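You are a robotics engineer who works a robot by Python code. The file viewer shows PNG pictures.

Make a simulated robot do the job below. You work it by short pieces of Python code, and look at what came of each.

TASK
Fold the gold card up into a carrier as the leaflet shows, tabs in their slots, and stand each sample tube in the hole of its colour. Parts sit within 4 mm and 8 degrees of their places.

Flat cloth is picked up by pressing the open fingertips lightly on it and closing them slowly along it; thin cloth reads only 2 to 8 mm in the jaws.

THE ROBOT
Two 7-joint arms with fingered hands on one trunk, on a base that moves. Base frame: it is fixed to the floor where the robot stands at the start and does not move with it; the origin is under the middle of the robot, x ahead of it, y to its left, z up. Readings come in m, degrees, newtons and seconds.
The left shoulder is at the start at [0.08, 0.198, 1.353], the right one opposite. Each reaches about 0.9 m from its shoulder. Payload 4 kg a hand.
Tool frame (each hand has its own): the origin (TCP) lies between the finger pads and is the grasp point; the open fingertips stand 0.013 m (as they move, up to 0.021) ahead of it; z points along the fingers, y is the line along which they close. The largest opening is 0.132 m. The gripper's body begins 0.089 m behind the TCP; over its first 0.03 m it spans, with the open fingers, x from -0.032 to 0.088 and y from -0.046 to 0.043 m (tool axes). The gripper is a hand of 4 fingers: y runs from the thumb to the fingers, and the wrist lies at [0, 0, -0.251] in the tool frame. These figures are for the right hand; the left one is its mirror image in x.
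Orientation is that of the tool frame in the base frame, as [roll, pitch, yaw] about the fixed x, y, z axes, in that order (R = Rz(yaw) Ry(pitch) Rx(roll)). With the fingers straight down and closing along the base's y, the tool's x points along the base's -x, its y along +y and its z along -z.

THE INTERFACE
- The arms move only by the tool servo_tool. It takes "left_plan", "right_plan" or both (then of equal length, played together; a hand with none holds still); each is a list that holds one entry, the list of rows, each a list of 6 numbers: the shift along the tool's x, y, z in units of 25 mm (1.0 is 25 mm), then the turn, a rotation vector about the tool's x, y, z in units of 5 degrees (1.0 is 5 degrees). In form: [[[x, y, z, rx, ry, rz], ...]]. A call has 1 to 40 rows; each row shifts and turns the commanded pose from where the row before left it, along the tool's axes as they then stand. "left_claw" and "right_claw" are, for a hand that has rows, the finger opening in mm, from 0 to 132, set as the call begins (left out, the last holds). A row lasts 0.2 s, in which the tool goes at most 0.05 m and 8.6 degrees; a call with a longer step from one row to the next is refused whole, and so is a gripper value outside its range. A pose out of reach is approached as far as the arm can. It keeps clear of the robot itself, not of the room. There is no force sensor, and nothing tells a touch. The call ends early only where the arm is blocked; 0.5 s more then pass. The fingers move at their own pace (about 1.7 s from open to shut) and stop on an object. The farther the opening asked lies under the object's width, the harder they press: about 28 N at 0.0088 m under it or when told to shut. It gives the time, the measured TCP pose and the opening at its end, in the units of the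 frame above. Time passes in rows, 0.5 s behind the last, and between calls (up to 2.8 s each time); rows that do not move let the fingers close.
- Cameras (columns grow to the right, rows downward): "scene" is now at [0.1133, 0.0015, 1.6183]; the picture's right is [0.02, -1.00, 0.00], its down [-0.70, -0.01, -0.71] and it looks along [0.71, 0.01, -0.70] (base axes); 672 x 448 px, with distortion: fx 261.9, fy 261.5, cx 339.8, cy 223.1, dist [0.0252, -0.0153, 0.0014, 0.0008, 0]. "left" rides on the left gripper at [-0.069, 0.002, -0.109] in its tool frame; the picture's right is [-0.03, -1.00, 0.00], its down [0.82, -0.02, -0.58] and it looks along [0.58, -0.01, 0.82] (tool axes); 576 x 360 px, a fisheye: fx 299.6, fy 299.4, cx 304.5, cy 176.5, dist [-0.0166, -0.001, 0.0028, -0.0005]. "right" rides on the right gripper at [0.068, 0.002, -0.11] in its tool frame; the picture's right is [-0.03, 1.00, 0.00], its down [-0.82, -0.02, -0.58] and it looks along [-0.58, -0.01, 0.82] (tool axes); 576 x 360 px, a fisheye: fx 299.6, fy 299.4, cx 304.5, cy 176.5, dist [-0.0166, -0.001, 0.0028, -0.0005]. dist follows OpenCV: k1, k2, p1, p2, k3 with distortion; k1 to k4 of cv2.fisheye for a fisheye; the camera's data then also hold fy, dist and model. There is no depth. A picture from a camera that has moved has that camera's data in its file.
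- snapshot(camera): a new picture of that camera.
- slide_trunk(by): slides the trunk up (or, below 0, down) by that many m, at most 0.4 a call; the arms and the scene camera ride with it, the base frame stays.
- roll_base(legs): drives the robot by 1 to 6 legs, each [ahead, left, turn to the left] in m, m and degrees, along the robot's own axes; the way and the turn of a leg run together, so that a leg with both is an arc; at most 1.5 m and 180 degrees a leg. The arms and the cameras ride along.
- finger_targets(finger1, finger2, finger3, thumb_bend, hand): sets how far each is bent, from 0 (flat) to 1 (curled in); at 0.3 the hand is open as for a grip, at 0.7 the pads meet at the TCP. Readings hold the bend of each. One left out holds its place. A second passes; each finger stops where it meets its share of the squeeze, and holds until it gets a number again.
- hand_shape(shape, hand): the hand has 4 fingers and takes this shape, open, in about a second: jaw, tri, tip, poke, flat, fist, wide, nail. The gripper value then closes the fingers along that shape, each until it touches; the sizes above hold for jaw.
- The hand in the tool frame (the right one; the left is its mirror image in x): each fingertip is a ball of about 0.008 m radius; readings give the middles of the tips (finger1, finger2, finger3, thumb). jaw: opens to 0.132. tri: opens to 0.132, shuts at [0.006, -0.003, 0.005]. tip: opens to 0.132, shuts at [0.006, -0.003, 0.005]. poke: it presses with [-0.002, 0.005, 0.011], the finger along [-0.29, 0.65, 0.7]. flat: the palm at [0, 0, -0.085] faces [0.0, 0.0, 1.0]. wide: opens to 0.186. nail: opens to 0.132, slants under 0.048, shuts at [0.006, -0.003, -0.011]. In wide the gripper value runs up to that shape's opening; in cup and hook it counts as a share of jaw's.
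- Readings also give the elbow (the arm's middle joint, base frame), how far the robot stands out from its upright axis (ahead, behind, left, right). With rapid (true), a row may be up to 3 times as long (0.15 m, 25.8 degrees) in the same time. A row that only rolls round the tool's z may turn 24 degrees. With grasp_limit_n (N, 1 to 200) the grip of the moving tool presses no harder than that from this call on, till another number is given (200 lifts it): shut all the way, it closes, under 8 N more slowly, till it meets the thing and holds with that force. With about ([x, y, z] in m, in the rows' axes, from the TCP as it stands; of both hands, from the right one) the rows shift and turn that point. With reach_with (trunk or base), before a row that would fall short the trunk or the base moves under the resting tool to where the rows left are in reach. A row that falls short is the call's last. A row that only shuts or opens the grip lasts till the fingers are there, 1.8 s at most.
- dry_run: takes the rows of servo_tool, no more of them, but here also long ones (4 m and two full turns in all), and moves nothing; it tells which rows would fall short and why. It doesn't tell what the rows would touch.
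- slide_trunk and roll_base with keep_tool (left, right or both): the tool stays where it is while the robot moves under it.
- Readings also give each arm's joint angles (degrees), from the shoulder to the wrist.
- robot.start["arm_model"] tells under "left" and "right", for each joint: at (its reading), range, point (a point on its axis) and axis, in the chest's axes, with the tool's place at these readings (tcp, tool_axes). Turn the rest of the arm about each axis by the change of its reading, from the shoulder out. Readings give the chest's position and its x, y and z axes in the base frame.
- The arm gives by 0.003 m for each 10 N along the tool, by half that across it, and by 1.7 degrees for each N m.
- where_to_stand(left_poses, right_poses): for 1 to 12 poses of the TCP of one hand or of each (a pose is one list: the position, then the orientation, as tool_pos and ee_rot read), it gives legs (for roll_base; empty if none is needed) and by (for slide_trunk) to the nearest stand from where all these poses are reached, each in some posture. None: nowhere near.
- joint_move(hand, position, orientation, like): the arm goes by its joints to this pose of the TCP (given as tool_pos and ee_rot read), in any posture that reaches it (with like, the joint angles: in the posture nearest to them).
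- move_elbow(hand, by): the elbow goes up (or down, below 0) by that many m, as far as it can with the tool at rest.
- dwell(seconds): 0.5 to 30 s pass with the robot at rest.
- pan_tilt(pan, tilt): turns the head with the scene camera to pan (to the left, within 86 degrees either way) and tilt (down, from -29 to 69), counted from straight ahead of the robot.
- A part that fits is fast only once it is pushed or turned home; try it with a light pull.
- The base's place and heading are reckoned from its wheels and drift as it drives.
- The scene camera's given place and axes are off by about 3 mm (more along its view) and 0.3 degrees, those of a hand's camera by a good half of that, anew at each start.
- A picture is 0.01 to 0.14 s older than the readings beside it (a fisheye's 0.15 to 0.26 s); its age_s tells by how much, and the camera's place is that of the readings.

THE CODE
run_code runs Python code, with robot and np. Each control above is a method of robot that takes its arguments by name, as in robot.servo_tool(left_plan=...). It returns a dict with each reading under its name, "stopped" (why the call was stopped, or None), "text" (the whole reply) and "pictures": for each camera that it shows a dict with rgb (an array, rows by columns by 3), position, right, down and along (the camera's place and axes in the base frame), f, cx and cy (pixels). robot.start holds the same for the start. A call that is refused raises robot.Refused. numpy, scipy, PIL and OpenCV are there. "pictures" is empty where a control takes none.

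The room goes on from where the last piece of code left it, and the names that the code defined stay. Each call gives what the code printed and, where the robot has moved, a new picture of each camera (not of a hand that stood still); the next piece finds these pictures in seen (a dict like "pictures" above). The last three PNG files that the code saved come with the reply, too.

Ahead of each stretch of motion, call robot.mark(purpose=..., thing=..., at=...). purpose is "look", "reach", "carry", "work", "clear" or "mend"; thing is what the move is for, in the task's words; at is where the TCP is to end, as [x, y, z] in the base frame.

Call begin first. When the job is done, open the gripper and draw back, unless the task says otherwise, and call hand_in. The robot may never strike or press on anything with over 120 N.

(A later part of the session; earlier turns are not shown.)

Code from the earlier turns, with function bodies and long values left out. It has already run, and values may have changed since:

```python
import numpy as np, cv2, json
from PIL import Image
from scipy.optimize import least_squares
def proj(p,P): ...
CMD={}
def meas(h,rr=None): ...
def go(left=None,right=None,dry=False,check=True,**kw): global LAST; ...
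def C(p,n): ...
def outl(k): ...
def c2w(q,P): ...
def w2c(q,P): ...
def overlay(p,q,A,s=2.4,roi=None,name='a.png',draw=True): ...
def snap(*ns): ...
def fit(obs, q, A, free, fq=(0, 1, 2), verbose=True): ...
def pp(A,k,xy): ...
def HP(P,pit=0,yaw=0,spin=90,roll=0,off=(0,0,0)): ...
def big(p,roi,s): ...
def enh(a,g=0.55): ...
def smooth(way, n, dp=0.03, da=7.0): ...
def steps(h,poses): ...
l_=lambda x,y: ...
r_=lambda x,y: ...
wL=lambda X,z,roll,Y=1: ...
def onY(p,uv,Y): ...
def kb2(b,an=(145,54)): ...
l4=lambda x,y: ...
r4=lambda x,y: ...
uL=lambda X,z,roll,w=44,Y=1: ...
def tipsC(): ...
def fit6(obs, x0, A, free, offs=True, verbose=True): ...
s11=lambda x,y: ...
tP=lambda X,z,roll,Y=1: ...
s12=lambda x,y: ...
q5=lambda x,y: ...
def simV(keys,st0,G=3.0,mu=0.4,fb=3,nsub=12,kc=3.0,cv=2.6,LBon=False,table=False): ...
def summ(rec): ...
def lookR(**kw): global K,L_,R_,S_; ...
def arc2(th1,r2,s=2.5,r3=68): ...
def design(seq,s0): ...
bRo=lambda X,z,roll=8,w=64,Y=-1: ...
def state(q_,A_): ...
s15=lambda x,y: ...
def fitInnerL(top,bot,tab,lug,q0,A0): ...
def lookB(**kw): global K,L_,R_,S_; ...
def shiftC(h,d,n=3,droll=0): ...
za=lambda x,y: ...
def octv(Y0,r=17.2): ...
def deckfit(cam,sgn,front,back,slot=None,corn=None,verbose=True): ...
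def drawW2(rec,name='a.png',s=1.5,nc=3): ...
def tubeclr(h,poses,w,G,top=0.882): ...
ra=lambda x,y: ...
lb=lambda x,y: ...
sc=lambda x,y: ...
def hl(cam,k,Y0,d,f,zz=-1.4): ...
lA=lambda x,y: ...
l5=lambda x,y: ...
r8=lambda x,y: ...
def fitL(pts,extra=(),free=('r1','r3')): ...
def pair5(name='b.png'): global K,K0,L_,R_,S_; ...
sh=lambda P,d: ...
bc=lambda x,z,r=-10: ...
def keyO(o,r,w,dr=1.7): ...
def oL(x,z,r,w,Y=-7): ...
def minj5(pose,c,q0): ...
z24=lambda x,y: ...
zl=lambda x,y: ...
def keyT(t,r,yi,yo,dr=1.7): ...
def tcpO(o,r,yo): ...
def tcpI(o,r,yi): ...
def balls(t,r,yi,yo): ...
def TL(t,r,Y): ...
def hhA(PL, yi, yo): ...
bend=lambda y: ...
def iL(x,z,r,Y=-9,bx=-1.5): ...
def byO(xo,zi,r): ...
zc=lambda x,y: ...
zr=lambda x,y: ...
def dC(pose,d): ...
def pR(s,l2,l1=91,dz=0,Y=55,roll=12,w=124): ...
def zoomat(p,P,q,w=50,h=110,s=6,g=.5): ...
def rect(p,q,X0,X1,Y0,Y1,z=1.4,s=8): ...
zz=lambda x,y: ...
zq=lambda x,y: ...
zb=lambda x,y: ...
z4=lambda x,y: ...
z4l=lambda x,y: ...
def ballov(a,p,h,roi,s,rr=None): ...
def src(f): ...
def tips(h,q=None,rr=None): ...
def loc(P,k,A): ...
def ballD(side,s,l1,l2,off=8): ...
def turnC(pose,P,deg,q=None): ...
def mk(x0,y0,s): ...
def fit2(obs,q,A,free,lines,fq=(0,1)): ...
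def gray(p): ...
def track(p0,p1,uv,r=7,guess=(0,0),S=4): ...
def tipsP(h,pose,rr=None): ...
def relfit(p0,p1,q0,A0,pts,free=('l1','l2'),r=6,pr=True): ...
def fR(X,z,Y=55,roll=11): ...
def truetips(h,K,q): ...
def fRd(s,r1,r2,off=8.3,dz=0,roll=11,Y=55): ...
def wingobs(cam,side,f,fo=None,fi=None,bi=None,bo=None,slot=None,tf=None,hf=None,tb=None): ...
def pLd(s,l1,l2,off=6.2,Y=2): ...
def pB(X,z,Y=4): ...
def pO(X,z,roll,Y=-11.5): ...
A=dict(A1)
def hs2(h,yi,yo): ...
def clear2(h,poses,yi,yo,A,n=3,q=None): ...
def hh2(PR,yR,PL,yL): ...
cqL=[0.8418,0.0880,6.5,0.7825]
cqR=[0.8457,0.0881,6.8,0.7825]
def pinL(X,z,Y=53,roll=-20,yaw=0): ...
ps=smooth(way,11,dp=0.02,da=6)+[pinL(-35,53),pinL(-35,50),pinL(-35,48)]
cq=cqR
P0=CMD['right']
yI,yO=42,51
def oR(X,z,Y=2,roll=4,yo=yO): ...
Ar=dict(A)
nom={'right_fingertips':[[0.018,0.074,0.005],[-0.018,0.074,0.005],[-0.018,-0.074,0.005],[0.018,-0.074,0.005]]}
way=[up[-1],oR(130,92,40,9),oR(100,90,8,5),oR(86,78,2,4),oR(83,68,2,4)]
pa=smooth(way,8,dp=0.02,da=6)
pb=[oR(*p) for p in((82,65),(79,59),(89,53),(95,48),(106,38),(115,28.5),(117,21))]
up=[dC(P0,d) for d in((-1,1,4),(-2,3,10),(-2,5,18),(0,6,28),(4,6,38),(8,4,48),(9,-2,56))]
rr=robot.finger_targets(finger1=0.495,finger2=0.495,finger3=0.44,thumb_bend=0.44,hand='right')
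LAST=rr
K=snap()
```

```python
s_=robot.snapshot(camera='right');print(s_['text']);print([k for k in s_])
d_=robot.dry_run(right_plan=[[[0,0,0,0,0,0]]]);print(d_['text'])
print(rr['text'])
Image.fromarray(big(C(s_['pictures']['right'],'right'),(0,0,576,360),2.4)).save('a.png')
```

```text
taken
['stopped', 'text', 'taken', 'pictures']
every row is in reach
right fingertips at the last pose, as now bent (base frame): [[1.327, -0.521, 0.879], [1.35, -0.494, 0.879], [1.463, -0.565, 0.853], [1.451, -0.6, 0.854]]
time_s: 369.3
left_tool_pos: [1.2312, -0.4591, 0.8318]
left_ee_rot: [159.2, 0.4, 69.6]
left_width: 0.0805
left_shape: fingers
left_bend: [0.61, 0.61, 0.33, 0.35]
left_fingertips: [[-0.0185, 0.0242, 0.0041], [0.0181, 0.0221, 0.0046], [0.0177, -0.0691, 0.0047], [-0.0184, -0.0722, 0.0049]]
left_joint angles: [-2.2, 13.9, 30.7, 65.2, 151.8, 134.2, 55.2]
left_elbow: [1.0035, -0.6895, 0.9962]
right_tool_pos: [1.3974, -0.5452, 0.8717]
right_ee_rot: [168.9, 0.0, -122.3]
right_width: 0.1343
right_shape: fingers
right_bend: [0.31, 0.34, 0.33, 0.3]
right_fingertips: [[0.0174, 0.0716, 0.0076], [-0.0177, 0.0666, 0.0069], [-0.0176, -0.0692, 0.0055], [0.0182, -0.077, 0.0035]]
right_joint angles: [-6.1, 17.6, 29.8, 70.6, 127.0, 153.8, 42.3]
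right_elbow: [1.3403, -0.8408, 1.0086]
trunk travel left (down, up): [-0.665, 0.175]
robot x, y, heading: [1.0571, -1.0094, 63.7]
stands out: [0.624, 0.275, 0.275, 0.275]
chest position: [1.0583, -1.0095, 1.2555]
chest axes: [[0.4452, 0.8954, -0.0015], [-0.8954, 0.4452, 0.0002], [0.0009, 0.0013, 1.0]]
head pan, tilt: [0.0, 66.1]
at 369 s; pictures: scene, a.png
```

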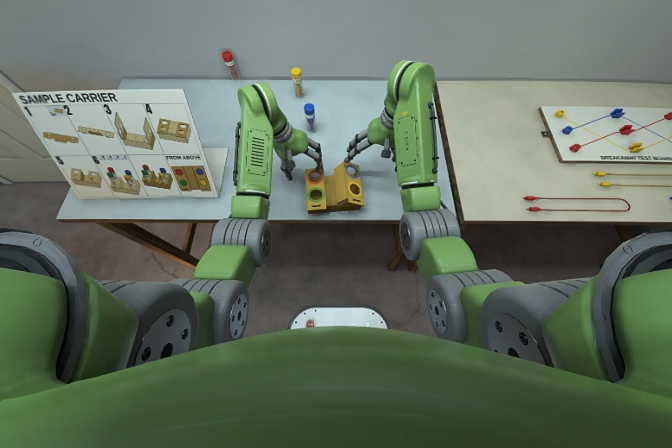

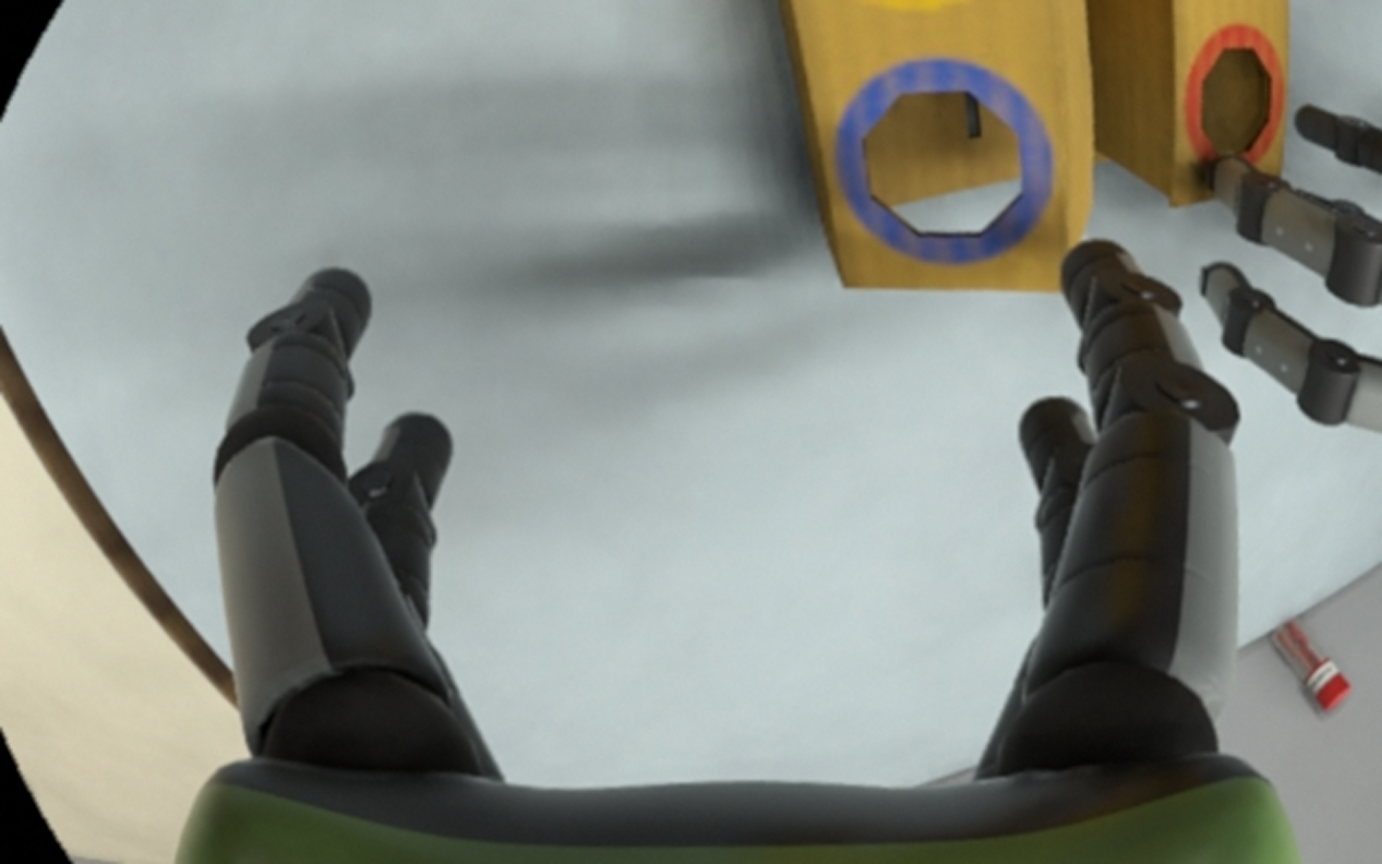

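```python
import linecache
f=mk(0,0,4)
Lc,Rc=K['left'],K['right']
print(outl('base')[1:])
ol=[(Lc,'r2',(54.5,63.5,-1.2),f(460,523)),(Lc,'r3',(43.5,57,-1.2),f(749,421)),(Lc,'base',(24,46.5,1.2),f(840,258)),(Lc,'base',(24,15.5,1.2),f(829,70)),
    (Lc,'l2',(-1,63.5,-1.2),z24(822,361)),(Lc,'r3',(46.5,18,-1.2),f(745,127)),(Lc,'r3',(46.5,44,-1.2),f(756,320))]
Ar.update(r1=78,r2=70,r3=84)
qL,AL=fit(ol,cqL,Ar,['r1','r2','r3'])
orr=[(Rc,'r2',(-1,63.5,-1.2),z24(845,287)),(Rc,'l2',(54.5,63.5,-1.2),z24(1172,206)),(Rc,'base',(24,46.5,1.2),z24(975,137))]
cen=z24(944,161)
orr+=[(Rc,'r2',(26.85,30.5,-1.2),cen),(Rc,'l2',(26.85,30.5,-1.2),z24(1235,98))]
qR,AR=fit(orr,cqR,Ar,['r1','r2'])
a=overlay(Lc,qL,AL,3,(0,0,400,170),name=None);b=overlay(Rc,qR,AR,4,(276,0,576,150),name=None)
Image.fromarray(np.vstack([a,b])).save('a.png')
print(truetips('right',K,qR).round(1),tipsP('right',CMD['right']).round(1))
```

```text
[array([[21.8, 15.5],
       [26.2, 15.5],
       [26.2, 46.5],
       [21.8, 46.5],
       [21.8, 15.5]]), array([[ 21.8, -46.5],
       [ 26.2, -46.5],
       [ 26.2, -15.5],
       [ 21.8, -15.5],
       [ 21.8, -46.5]]), array([[-26.2,  15.5],
       [-21.8,  15.5],
       [-21.8,  46.5],
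       [-26.2,  46.5],
       [-26.2,  15.5]]), array([[-26.2, -46.5],
       [-21.8, -46.5],
       [-21.8, -15.5],
       [-26.2, -15.5],
       [-26.2, -46.5]])]
[0.8413 0.0873 6.2745 0.7825] {'e': 89.0, 'r1': 75.2, 'r2': 77.1, 'r3': 66.5, 'l1': 89.5, 'l2': 89.5, 'l3': 91.0} res [[-2.2, -0.6], [0.3, -0.2], [-4.5, 0.4], [-4.8, 0.5], [2.6, 0.5], [-0.5, -0.9], [1.3, 0.7]]
[0.8457 0.0876 5.6749 0.7825] {'e': 89.0, 'r1': 82.1, 'r2': 61.8, 'r3': 84.0, 'l1': 89.5, 'l2': 89.5, 'l3': 91.0} res [[0.1, -0.2], [1.0, 1.1], [-1.8, 0.3], [-0.2, -0.1], [0.7, -0.6]]
[[ 48.   48.6  95. ]
 [ 59.8  82.   94.7]
 [190.8  56.   70. ]
 [191.7  19.3  70.4]] [[ 49.1  46.   96.4]
 [ 61.7  79.2  96.1]
 [192.   49.9  71.6]
 [192.   13.3  72. ]]
at 369 s; pictures: a.png
```

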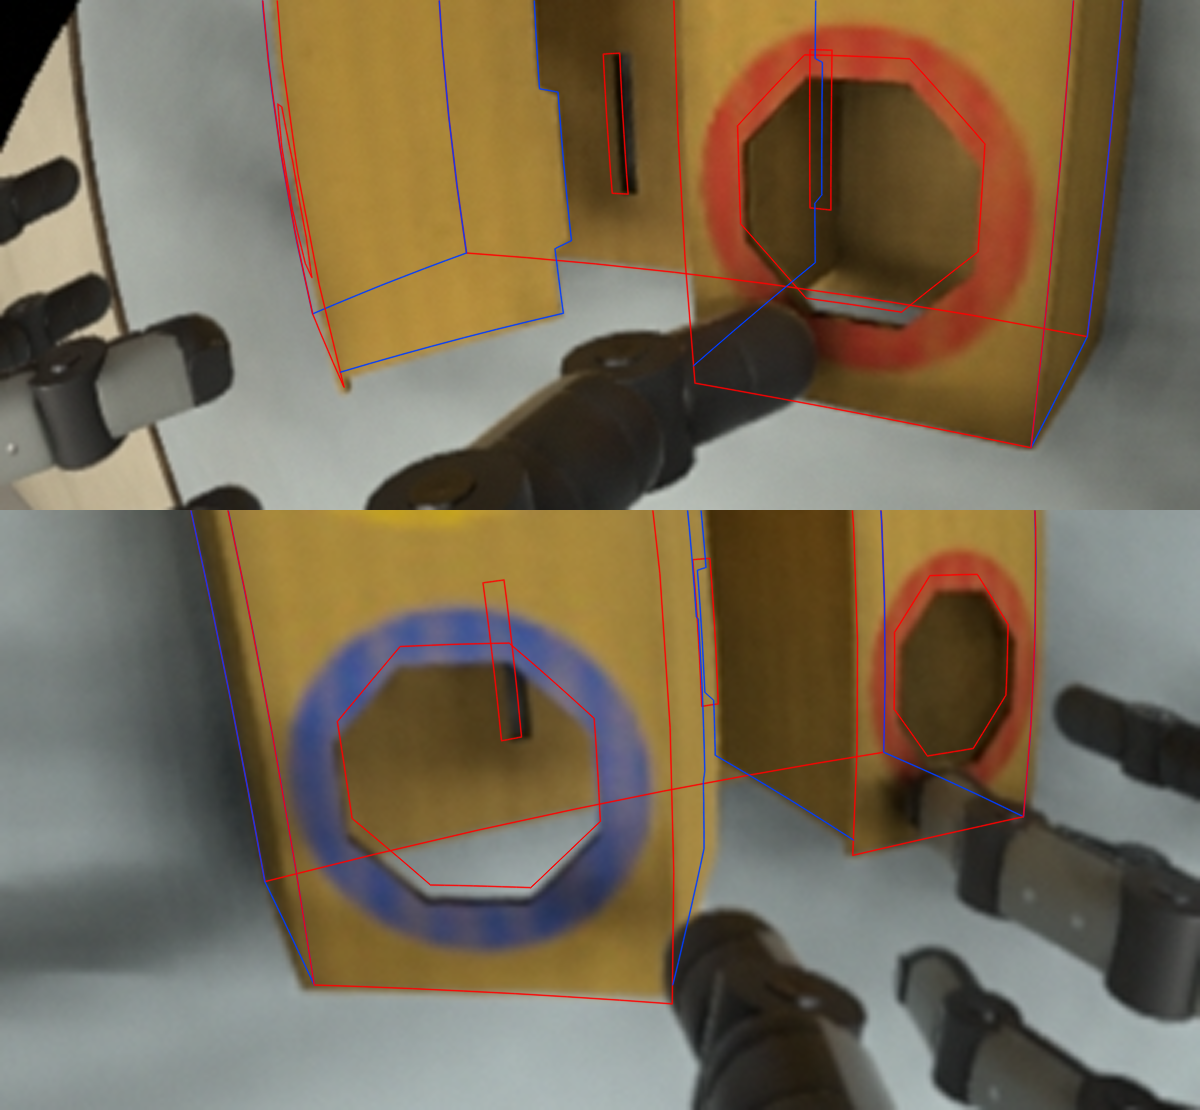

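```python
def fitJ(oL,oR_,qL,qR,A,free,prior={},pr=True):
    def un(x):
        a=[qL[0]+x[0]/1000,qL[1]+x[1]/1000,qL[2]+x[2],qL[3]];b=[qR[0]+x[3]/1000,qR[1]+x[4]/1000,qR[2]+x[5],qR[3]]
        A2=dict(A)
        for j,k in enumerate(free): A2[k]=x[6+j]
        if 'l1' in free and 'l2' not in free: A2['l2']=179-A2['l1']
        return a,b,A2
    def rs(x):
        a,b,A2=un(x)
        return np.concatenate([proj(p,c2w(a,pp(A2,k,xy)))[0]-uv for p,k,xy,uv in oL]+[proj(p,c2w(b,pp(A2,k,xy)))[0]-uv for p,k,xy,uv in oR_]+[[(x[2]-x[5]),(x[0]-x[3])*.3,(x[1]-x[4])*.3,x[2]*.3]]+[[(A2[k]-v)*w] for k,(v,w) in prior.items()])
    f=least_squares(rs,[0.]*6+[A[k] for k in free],loss='soft_l1');a,b,A2=un(f.x)
    if pr: print(np.round(a,4),np.round(b,4),{k:round(float(v),1) for k,v in A2.items()},f.fun[:2*(len(oL)+len(oR_))].round(1).reshape(-1,2).tolist())
    return a,b,A2
ol+=[(Lc,'l2',(26.85,30.5,-1.2),z24(684,164)),(Lc,'l1',(0,63.5,-1.2),z24(880,268))]
qL,qR,AJ=fitJ(ol,orr,cqL,cqR,Ar,['r1','r2','r3','l1'])
a=overlay(Lc,qL,AJ,3,(0,0,400,170),name=None);b=overlay(Rc,qR,AJ,4,(276,0,576,150),name=None)
Image.fromarray(np.vstack([a,b])).save('a.png')
```

```text
[0.8386 0.0869 5.5735 0.7825] [0.8437 0.0876 5.8894 0.7825] {'e': 89.0, 'r1': 78.8, 'r2': 69.7, 'r3': 76.0, 'l1': 93.0, 'l2': 86.0, 'l3': 91.0} [[-4.7, 2.2], [0.2, -0.2], [-1.9, -0.1], [-1.5, -0.4], [0.9, 1.7], [0.1, -1.3], [1.4, 0.5], [-2.8, -3.1], [1.1, 2.9], [-0.2, 0.4], [0.5, 1.2], [0.7, 0.1], [-0.4, -0.8], [0.1, -0.6]]
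at 369 s; pictures: a.png
```

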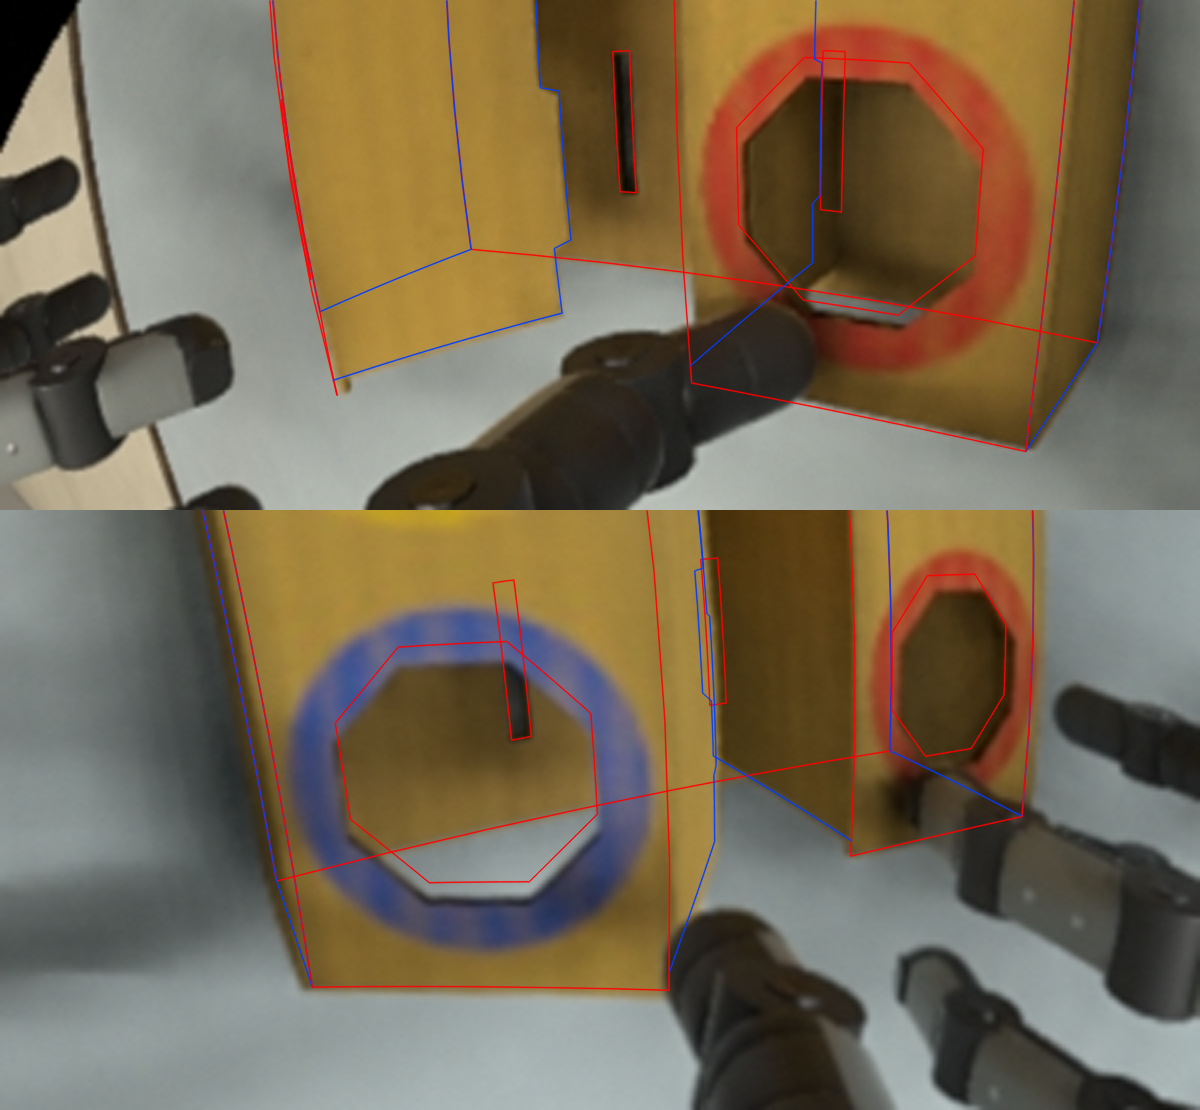

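```python
cqL,cqR=qL,qR;A=dict(AJ);A.update(r1=79,r2=69.5,r3=77);cq=cqR
def oD(s,r1,r2,off=6.5,Y=2,roll=4): 
    b=ballD(1,s,r1,r2,off);return oR(b[0],b[1],Y,roll)
way=[CMD['right'],oR(130,92,36,9),oR(100,88,8,5),oR(82,75,2,4),oD(18,79,69.5,13)]
pa=smooth(way,9,dp=0.02,da=6);steps('right',pa)
clear2('right',pa[:1],74,74,A,3);clear2('right',pa,yI,yO,A,3);hh2(pa,(yI,yO),[meas('left')],(23.5,68));hh2(pa[:1],(74,74),[meas('left')],(23.5,68))
robot.mark(purpose='mend',thing='right deck crease: bend it further so it no longer springs the box open',at=pa[-1][0].tolist())
go(right=pa[:1],grasp_limit_n=200)
print(LAST['right_bend'])
rr=robot.finger_targets(finger1=0.495,finger2=0.495,finger3=0.44,thumb_bend=0.44,hand='right');LAST=rr;print(rr['right_bend'],rr['right_fingertips'])
if min(rr['right_bend'])>0.42:
    go(right=pa[1:])
K=snap()
print(truetips('right',K,cqR).round(1),tipsP('right',CMD['right']).round(1))
overlay(K['right'],cqR,A,name='a.png');overlay(K['left'],cqL,A,4,(0,0,330,200),name='b.png');
```

```text
right mm [9, 17, 17, 16, 17, 17, 16, 17, 9] deg [1.8, 3.5, 3.5, 3.0, 1.6, 1.6, 1.0, 0.5, 0.0]
0 f1.0/r3 22.5, f1.0/r2 22.5, f2.0/r2 25.8
0 f1.0/r2 30.4, f1.0/r3 32.8, f2.0/r2 33.8
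1 f1.0/r2 28.3, f1.0/r3 28.4, f2.0/r2 30.5
2 f1.0/r2 26.4, f1.0/r3 26.4, f2.0/r3 26.9
3 f2.0/r2 26.0, f2.0/r3 26.0, f1.0/r3 26.0
4 f1.0/r2 26.3, f2.0/r3 26.3, f1.0/r3 26.4
5 f2.0/r2 29.4, f2.0/r3 29.4, f1.0/r3 29.4
6 f3.0/r2 28.1, th.0/r2 29.0, th.0/r1 31.4
7 f3.0/r2 12.6, th.0/r2 14.8, f3.0/r1 20.0
8 f3.0/r2 4.1, th.0/r2 7.1, f3.0/r1 13.2
0:f1.3/f1.8 92 | 1:f2.2/f1.8 82 | 2:f2.2/f1.8 68 | 3:f2.2/f1.8 57 | 4:f2.2/f1.8 49 | 5:f2.3/f1.8 45 | 6:f2.4/f1.8 39 | 7:f2.5/f1.8 36 | 8:f2.6/f1.8 35
0:f1.0/f1.8 61
t 370.8 stopped None
  left pos [ 1.2309 -0.4597  0.83  ] err mm [-1.6  0.7  3.8] deg [-0.6 -0.5 -0.1] w 0.0813 q [-2.3, 13.8, 30.7, 65.2, 151.7, 134.0, 55.3]
  right pos [ 1.3903 -0.5461  0.8749] err mm [ 0.2  1.8 -1.8] deg [-0.   0.   0.5] w 0.0857 q [-7.1, 16.6, 32.0, 69.8, 125.0, 155.7, 39.6]
NOTE ["right joints allow a turn about the tool's z of: [140.0, -230.0]"]
[0.45, 0.47, 0.44, 0.43]
[0.49, 0.49, 0.44, 0.45] [[0.019, 0.043, 0.0046], [-0.0185, 0.043, 0.0047], [-0.0181, -0.0505, 0.0061], [0.018, -0.0512, 0.0055]]
t 375.7 stopped None
  left pos [ 1.2316 -0.4585  0.8326] err mm [-0.9  1.9  6.4] deg [-0.5 -0.8 -0.1] w 0.0799 q [-2.2, 18.1, 19.6, 71.2, 152.7, 132.8, 55.8]
  right pos [ 1.2846 -0.5701  0.8535] err mm [ 1.4  2.7 -1.5] deg [0.2 0.2 0.4] w 0.0789 q [-22.4, 2.0, 46.3, 64.6, 126.1, 145.4, 50.0]
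NOTE ["right joints allow a turn about the tool's z of: [130.0, -240.0]"]
[[-16.7 -32.6  69.4]
 [-16.9   4.9  69.4]
 [ 76.2   5.1  61.1]
 [ 77.2 -31.   61.6]] [[-16.8 -35.   70.9]
 [-16.9   2.5  70.8]
 [ 76.3   2.1  62.9]
 [ 77.1 -34.   63.5]]
at 376 s; pictures: scene, right, a.png, b.png
```

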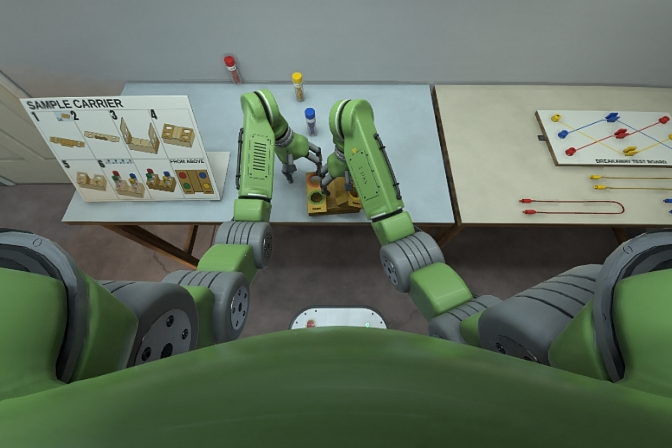

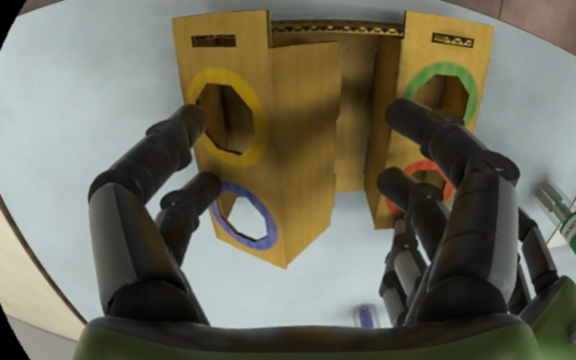

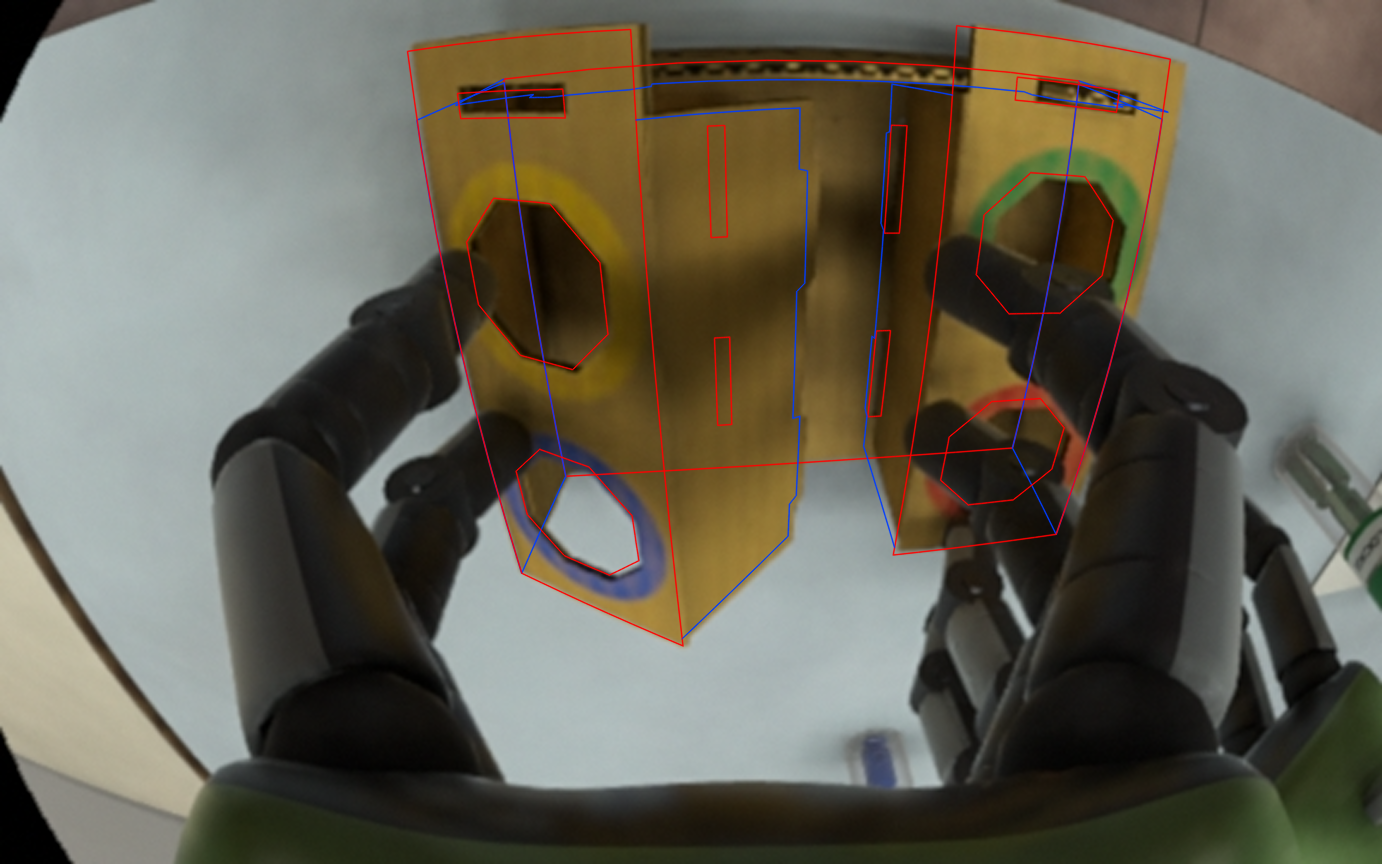

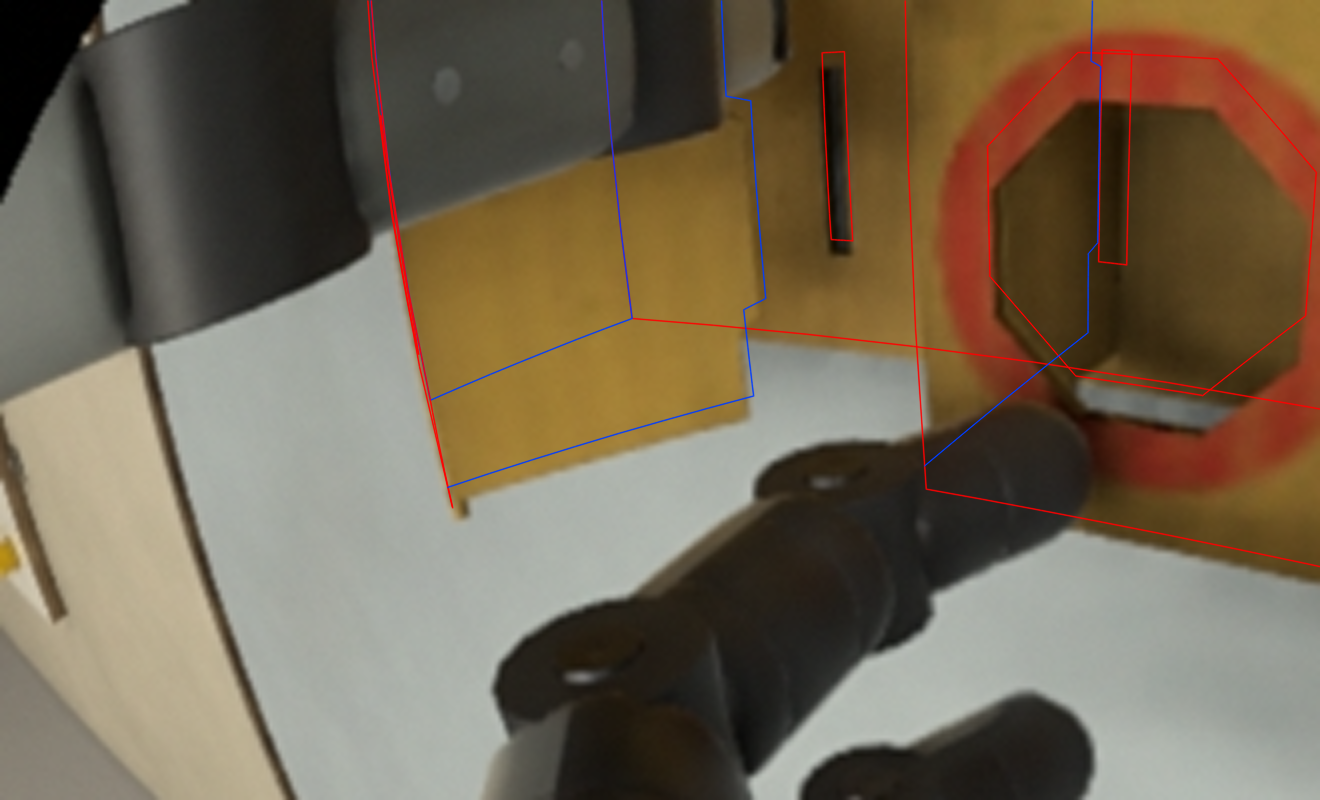

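```python
Rc=K['right']
o=wingobs(Rc,'r',z24,fo=(413,45),fi=(641,23),bi=(686,647),bo=(521,571),slot=[(566,83),(458,87),(460,113),(567,112)],tf=(810,99),tb=(794,540))
o+=wingobs(Rc,'l',z24,fo=(1187,62),fi=(974,27),bi=(899,551),slot=[(1039,79),(1138,92),(1136,113),(1037,101)])
o+=[(Rc,'l3',(43.5,57,-1.2),z24(874,441))]
q_,A_=fit(o,cqR,A,['r1','r2','r3','l1','l2'])
tt=truetips('right',K,q_);print(tt.round(1),loc(tt,'r2',A_).round(1))
overlay(Rc,q_,A_,name='a.png');
```

```text
[0.8415 0.0866 5.5695 0.7825] {'e': 89.0, 'r1': 77.9, 'r2': 69.9, 'r3': 78.0, 'l1': 90.4, 'l2': 90.0, 'l3': 91.0} res [[-2.3, 0.0], [-0.7, 0.0], [-0.3, 0.7], [-0.9, -0.2], [0.4, 2.4], [-0.3, -1.7], [-0.0, 0.1], [0.9, 0.1], [1.3, -0.1], [0.6, 0.2], [2.0, 0.3], [0.3, -1.1], [1.9, 0.5], [-0.6, -0.9], [-0.0, 0.2], [-0.4, 0.3], [-0.7, -0.6], [-0.1, 0.2]]
[[-14.2 -32.   69.4]
 [-14.7   5.5  69.4]
 [ 78.5   6.2  61.1]
 [ 79.6 -29.8  61.6]] [[ 99.  -32.  -31.5]
 [ 99.3   5.5 -31.8]
 [ 16.1   6.2  10.9]
 [ 15.4 -29.8  11.9]]
at 376 s; pictures: a.png
```

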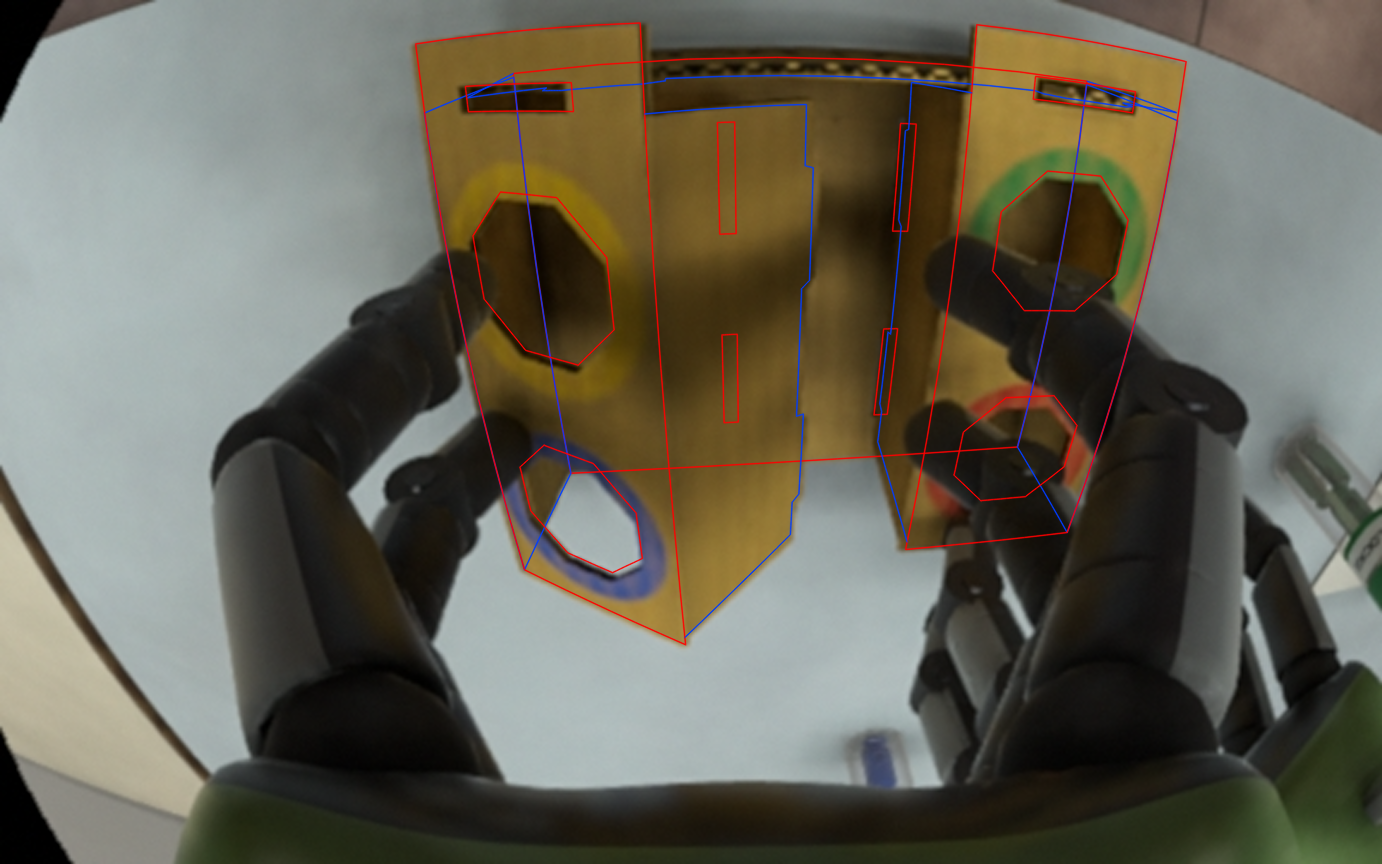

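```python
cqR=q_;cq=cqR;A.update(r1=78,r2=70,r3=78,l1=91,l2=88.5)
b0=np.array([78.5,6.2,61.1]);C0=CMD['right']
def pRd(s,r1,r2,off=6.5,Y=2):
    b=ballD(1,s,r1,r2,off);return dC(C0,np.array([b[0],Y,b[1]])-b0)
keys=[(17.5,78,70,10.5,4),(17.5,78,70,9.5),(17.5,78,76),(17.5,76,84),(17,72,91),(16.5,66,97),(16,59,103)]
PR=[pRd(*k) for k in keys];steps('right',PR);print([(b0+w2c(cq,p[0])-w2c(cq,C0[0])).round(1).tolist() for p in PR])
clear2('right',PR,43,50.5,[dict(A,r1=k[1],r2=k[2]) for k in keys],4);hh2(PR,(43,51),[meas('left')],(23.5,68))
go(right=PR)
K=snap('left','right');A.update(r1=65,r2=93)
print(truetips('right',K,cqR).round(1),LAST['right_bend'])
overlay(K['right'],cqR,A,name='a.png');
```

```text
right mm [3, 2, 5, 2, 3, 5, 6] deg [0.0, 0.0, 0.0, 0.0, 0.0, 0.0, 0.0]
[[76.9, 4.0, 61.5], [76.4, 2.0, 60.7], [73.3, 2.0, 56.8], [73.5, 2.0, 55.1], [76.3, 2.0, 53.3], [81.1, 2.0, 51.5], [86.6, 2.0, 49.1]]
0 f3.0/r2 4.1, th.0/r2 7.1, th.0/r1 13.9, f3.0/r1 14.0
1 f3.0/r2 3.1, th.0/r2 5.5, th.0/r1 13.3, f3.0/r1 13.4
2 f3.0/r2 0.3, th.0/r2 3.0, th.0/r1 11.7, f3.0/r1 11.8
3 f3.0/r2 0.4, th.0/r2 2.9, f1.0/l3 11.0, f1.0/l2 11.0
4 f3.0/r2 0.4, th.0/r2 2.7, f2.0/l3 10.0, f1.0/l3 10.0
5 f3.0/r2 0.4, th.0/r2 2.4, f2.0/l3 10.4, th.0/r1 10.4
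6 f3.0/r2 0.4, th.0/r2 2.3, th.0/r1 10.0, f3.0/r1 10.2
0:f2.6/f1.8 37 | 1:f2.6/f1.8 38 | 2:f2.7/f1.8 38 | 3:f2.7/f1.8 38 | 4:f2.7/f1.8 38 | 5:f2.8/f1.8 40 | 6:f2.8/f1.8 42
t 377.6 stopped None
  left pos [ 1.2314 -0.4585  0.8332] err mm [-1.1  1.9  7. ] deg [-0.5 -0.8 -0.1] w 0.0806 q [-2.3, 18.0, 19.6, 71.4, 152.6, 132.5, 56.0]
  right pos [ 1.2876 -0.5787  0.8447] err mm [-1.7  0.9  1.7] deg [ 0.3 -0.3  0.4] w 0.0789 q [-22.1, 0.5, 45.2, 66.6, 126.9, 143.7, 50.7]
NOTE ["right joints allow a turn about the tool's z of: [130.0, -240.0]"]
[[ -7.4 -37.4  59.5]
 [ -7.8   0.1  59.7]
 [ 89.3   1.5  52.2]
 [ 86.5 -35.2  52.4]] [0.49, 0.49, 0.42, 0.45]
at 378 s; pictures: scene, right, a.png
```

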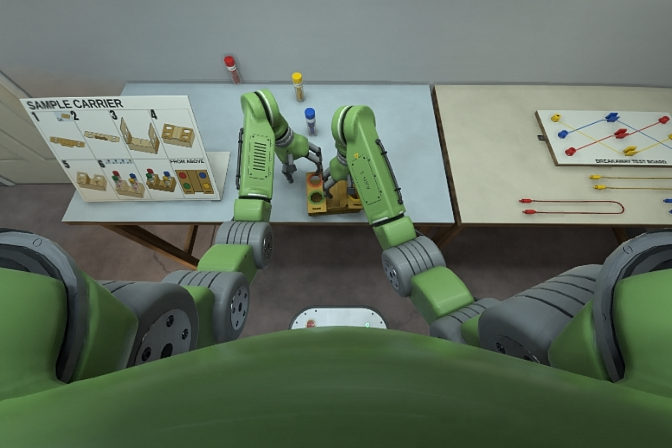

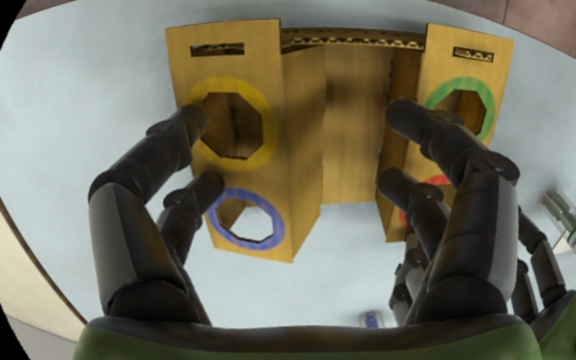

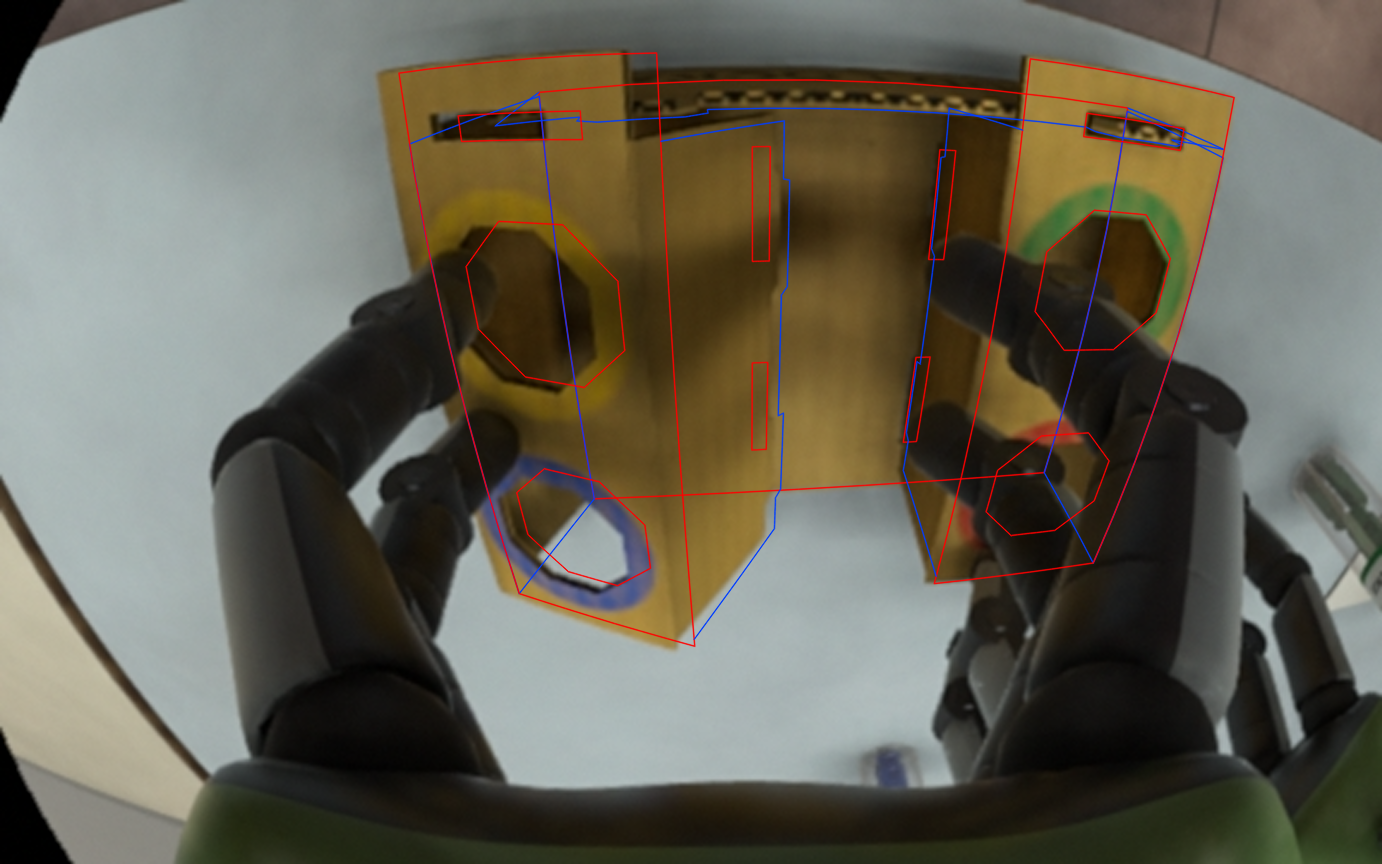

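```python
Rc=K['right']
o=wingobs(Rc,'r',z24,fo=(377,73),fi=(624,50),bi=(678,650),bo=(502,590),slot=[(545,110),(432,115),(435,142),(546,138)],tf=(780,114))
o+=wingobs(Rc,'l',z24,fo=(1232,98),fi=(1027,56),bi=(927,583),slot=[(1088,112),(1186,128),(1183,149),(1086,135)])
o+=[(Rc,'l3',(43.5,57,-1.2),z24(900,474))]
q_,A_=fit(o,cqR,A,['r1','r2','r3','l1','l2'])
tt=truetips('right',K,q_);print(tt.round(1),loc(tt,'r2',A_).round(1))
```

```text
[0.8425 0.0861 5.4848 0.7825] {'e': 89.0, 'r1': 60.2, 'r2': 95.5, 'r3': 75.6, 'l1': 90.3, 'l2': 89.4, 'l3': 91.0} res [[-1.3, 0.1], [-0.2, 0.5], [-1.3, 0.1], [-1.0, -0.5], [-0.1, 2.7], [0.7, 0.2], [0.2, 0.0], [0.5, -0.6], [1.4, 0.5], [3.1, -0.5], [0.1, -0.2], [1.6, 0.8], [0.0, -0.4], [-0.1, -0.3], [-0.4, -0.0], [-0.5, -0.1], [-0.7, -2.3]]
[[ -8.7 -35.6  60.1]
 [ -9.2   1.9  60.3]
 [ 87.9   3.4  52.8]
 [ 85.3 -33.3  53. ]] [[107.  -35.6 -24.7]
 [107.6   1.9 -24.7]
 [ 16.    3.4   8.5]
 [ 18.6 -33.3   7.6]]
at 380 s; pictures: none, as the robot has not moved
```

```python
keys=[(15.5,54,105),(15.5,47,111),(15.5,39,117),(15.5,31,121.5),(15.5,23,125),(15.5,17,127.5)]
PR=[pRd(*k,off=5.5) for k in keys];PR+=[PR[-1]];keys+=keys[-1:]
steps('right',PR);print([(b0+w2c(cq,p[0])-w2c(cq,C0[0])).round(1).tolist() for p in PR])
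clear2('right',PR,43,50.5,[dict(A,r1=k[1],r2=k[2],r3=77) for k in keys],5)
go(right=PR)
K=snap('left','right');A.update(r1=18,r2=124,r3=77)
print(truetips('right',K,q_).round(1),LAST['right_bend'])
overlay(K['right'],q_,A,name='a.png');overlay(K['left'],cqL,A,4,(0,0,330,200),name='b.png');
```

```text
right mm [5, 5, 6, 6, 6, 4, 0] deg [0.0, 0.0, 0.0, 0.0, 0.0, 0.0, 0.0]
[[90.5, 2.0, 46.5], [94.9, 2.0, 43.3], [99.5, 2.0, 39.2], [103.8, 2.0, 34.9], [107.5, 2.0, 30.2], [109.9, 2.0, 26.4], [109.9, 2.0, 26.4]]
0 f3.0/r2 -0.6, th.0/r2 1.3, th.0/r1 9.2, f3.0/r1 9.4, f2.0/l3 13.9
1 f3.0/r2 -0.6, th.0/r2 1.3, th.0/r1 9.3, f3.0/r1 9.4, f2.0/l3 16.6
2 f3.0/r2 -0.7, th.0/r2 1.3, th.0/r1 9.4, f3.0/r1 9.5, f1.0/e 18.3
3 f3.0/r2 -0.7, th.0/r2 1.3, th.0/r1 9.4, f3.0/r1 9.5, f1.0/e 17.7
4 f3.0/r2 -0.9, th.0/r2 1.4, th.0/r1 9.4, f3.0/r1 9.5, f1.1/e 17.4
5 f3.0/r2 -1.0, th.0/r2 1.4, th.0/r1 9.3, f3.0/r1 9.4, f1.2/e 17.3
6 f3.0/r2 -1.0, th.0/r2 1.4, th.0/r1 9.3, f3.0/r1 9.4, f1.2/e 17.3
t 381.7 stopped None
  left pos [ 1.2318 -0.4576  0.8346] err mm [-0.7  2.8  8.4] deg [-0.4 -0.8 -0.1] w 0.0757 q [-2.2, 18.2, 19.7, 71.2, 152.6, 132.7, 55.9]
  right pos [ 1.313  -0.5876  0.822 ] err mm [2.  0.5 1.6] deg [-0.1 -0.7  0.2] w 0.0791 q [-19.1, -0.3, 41.8, 68.0, 130.0, 139.2, 51.2]
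NOTE ["right joints allow a turn about the tool's z of: [130.0, -240.0]"]
[[ 17.6 -38.1  35.5]
 [ 17.2  -0.6  35.6]
 [113.6  -0.   30.1]
 [112.3 -37.4  29.5]] [0.49, 0.49, 0.43, 0.46]
at 382 s; pictures: scene, right, a.png, b.png
```

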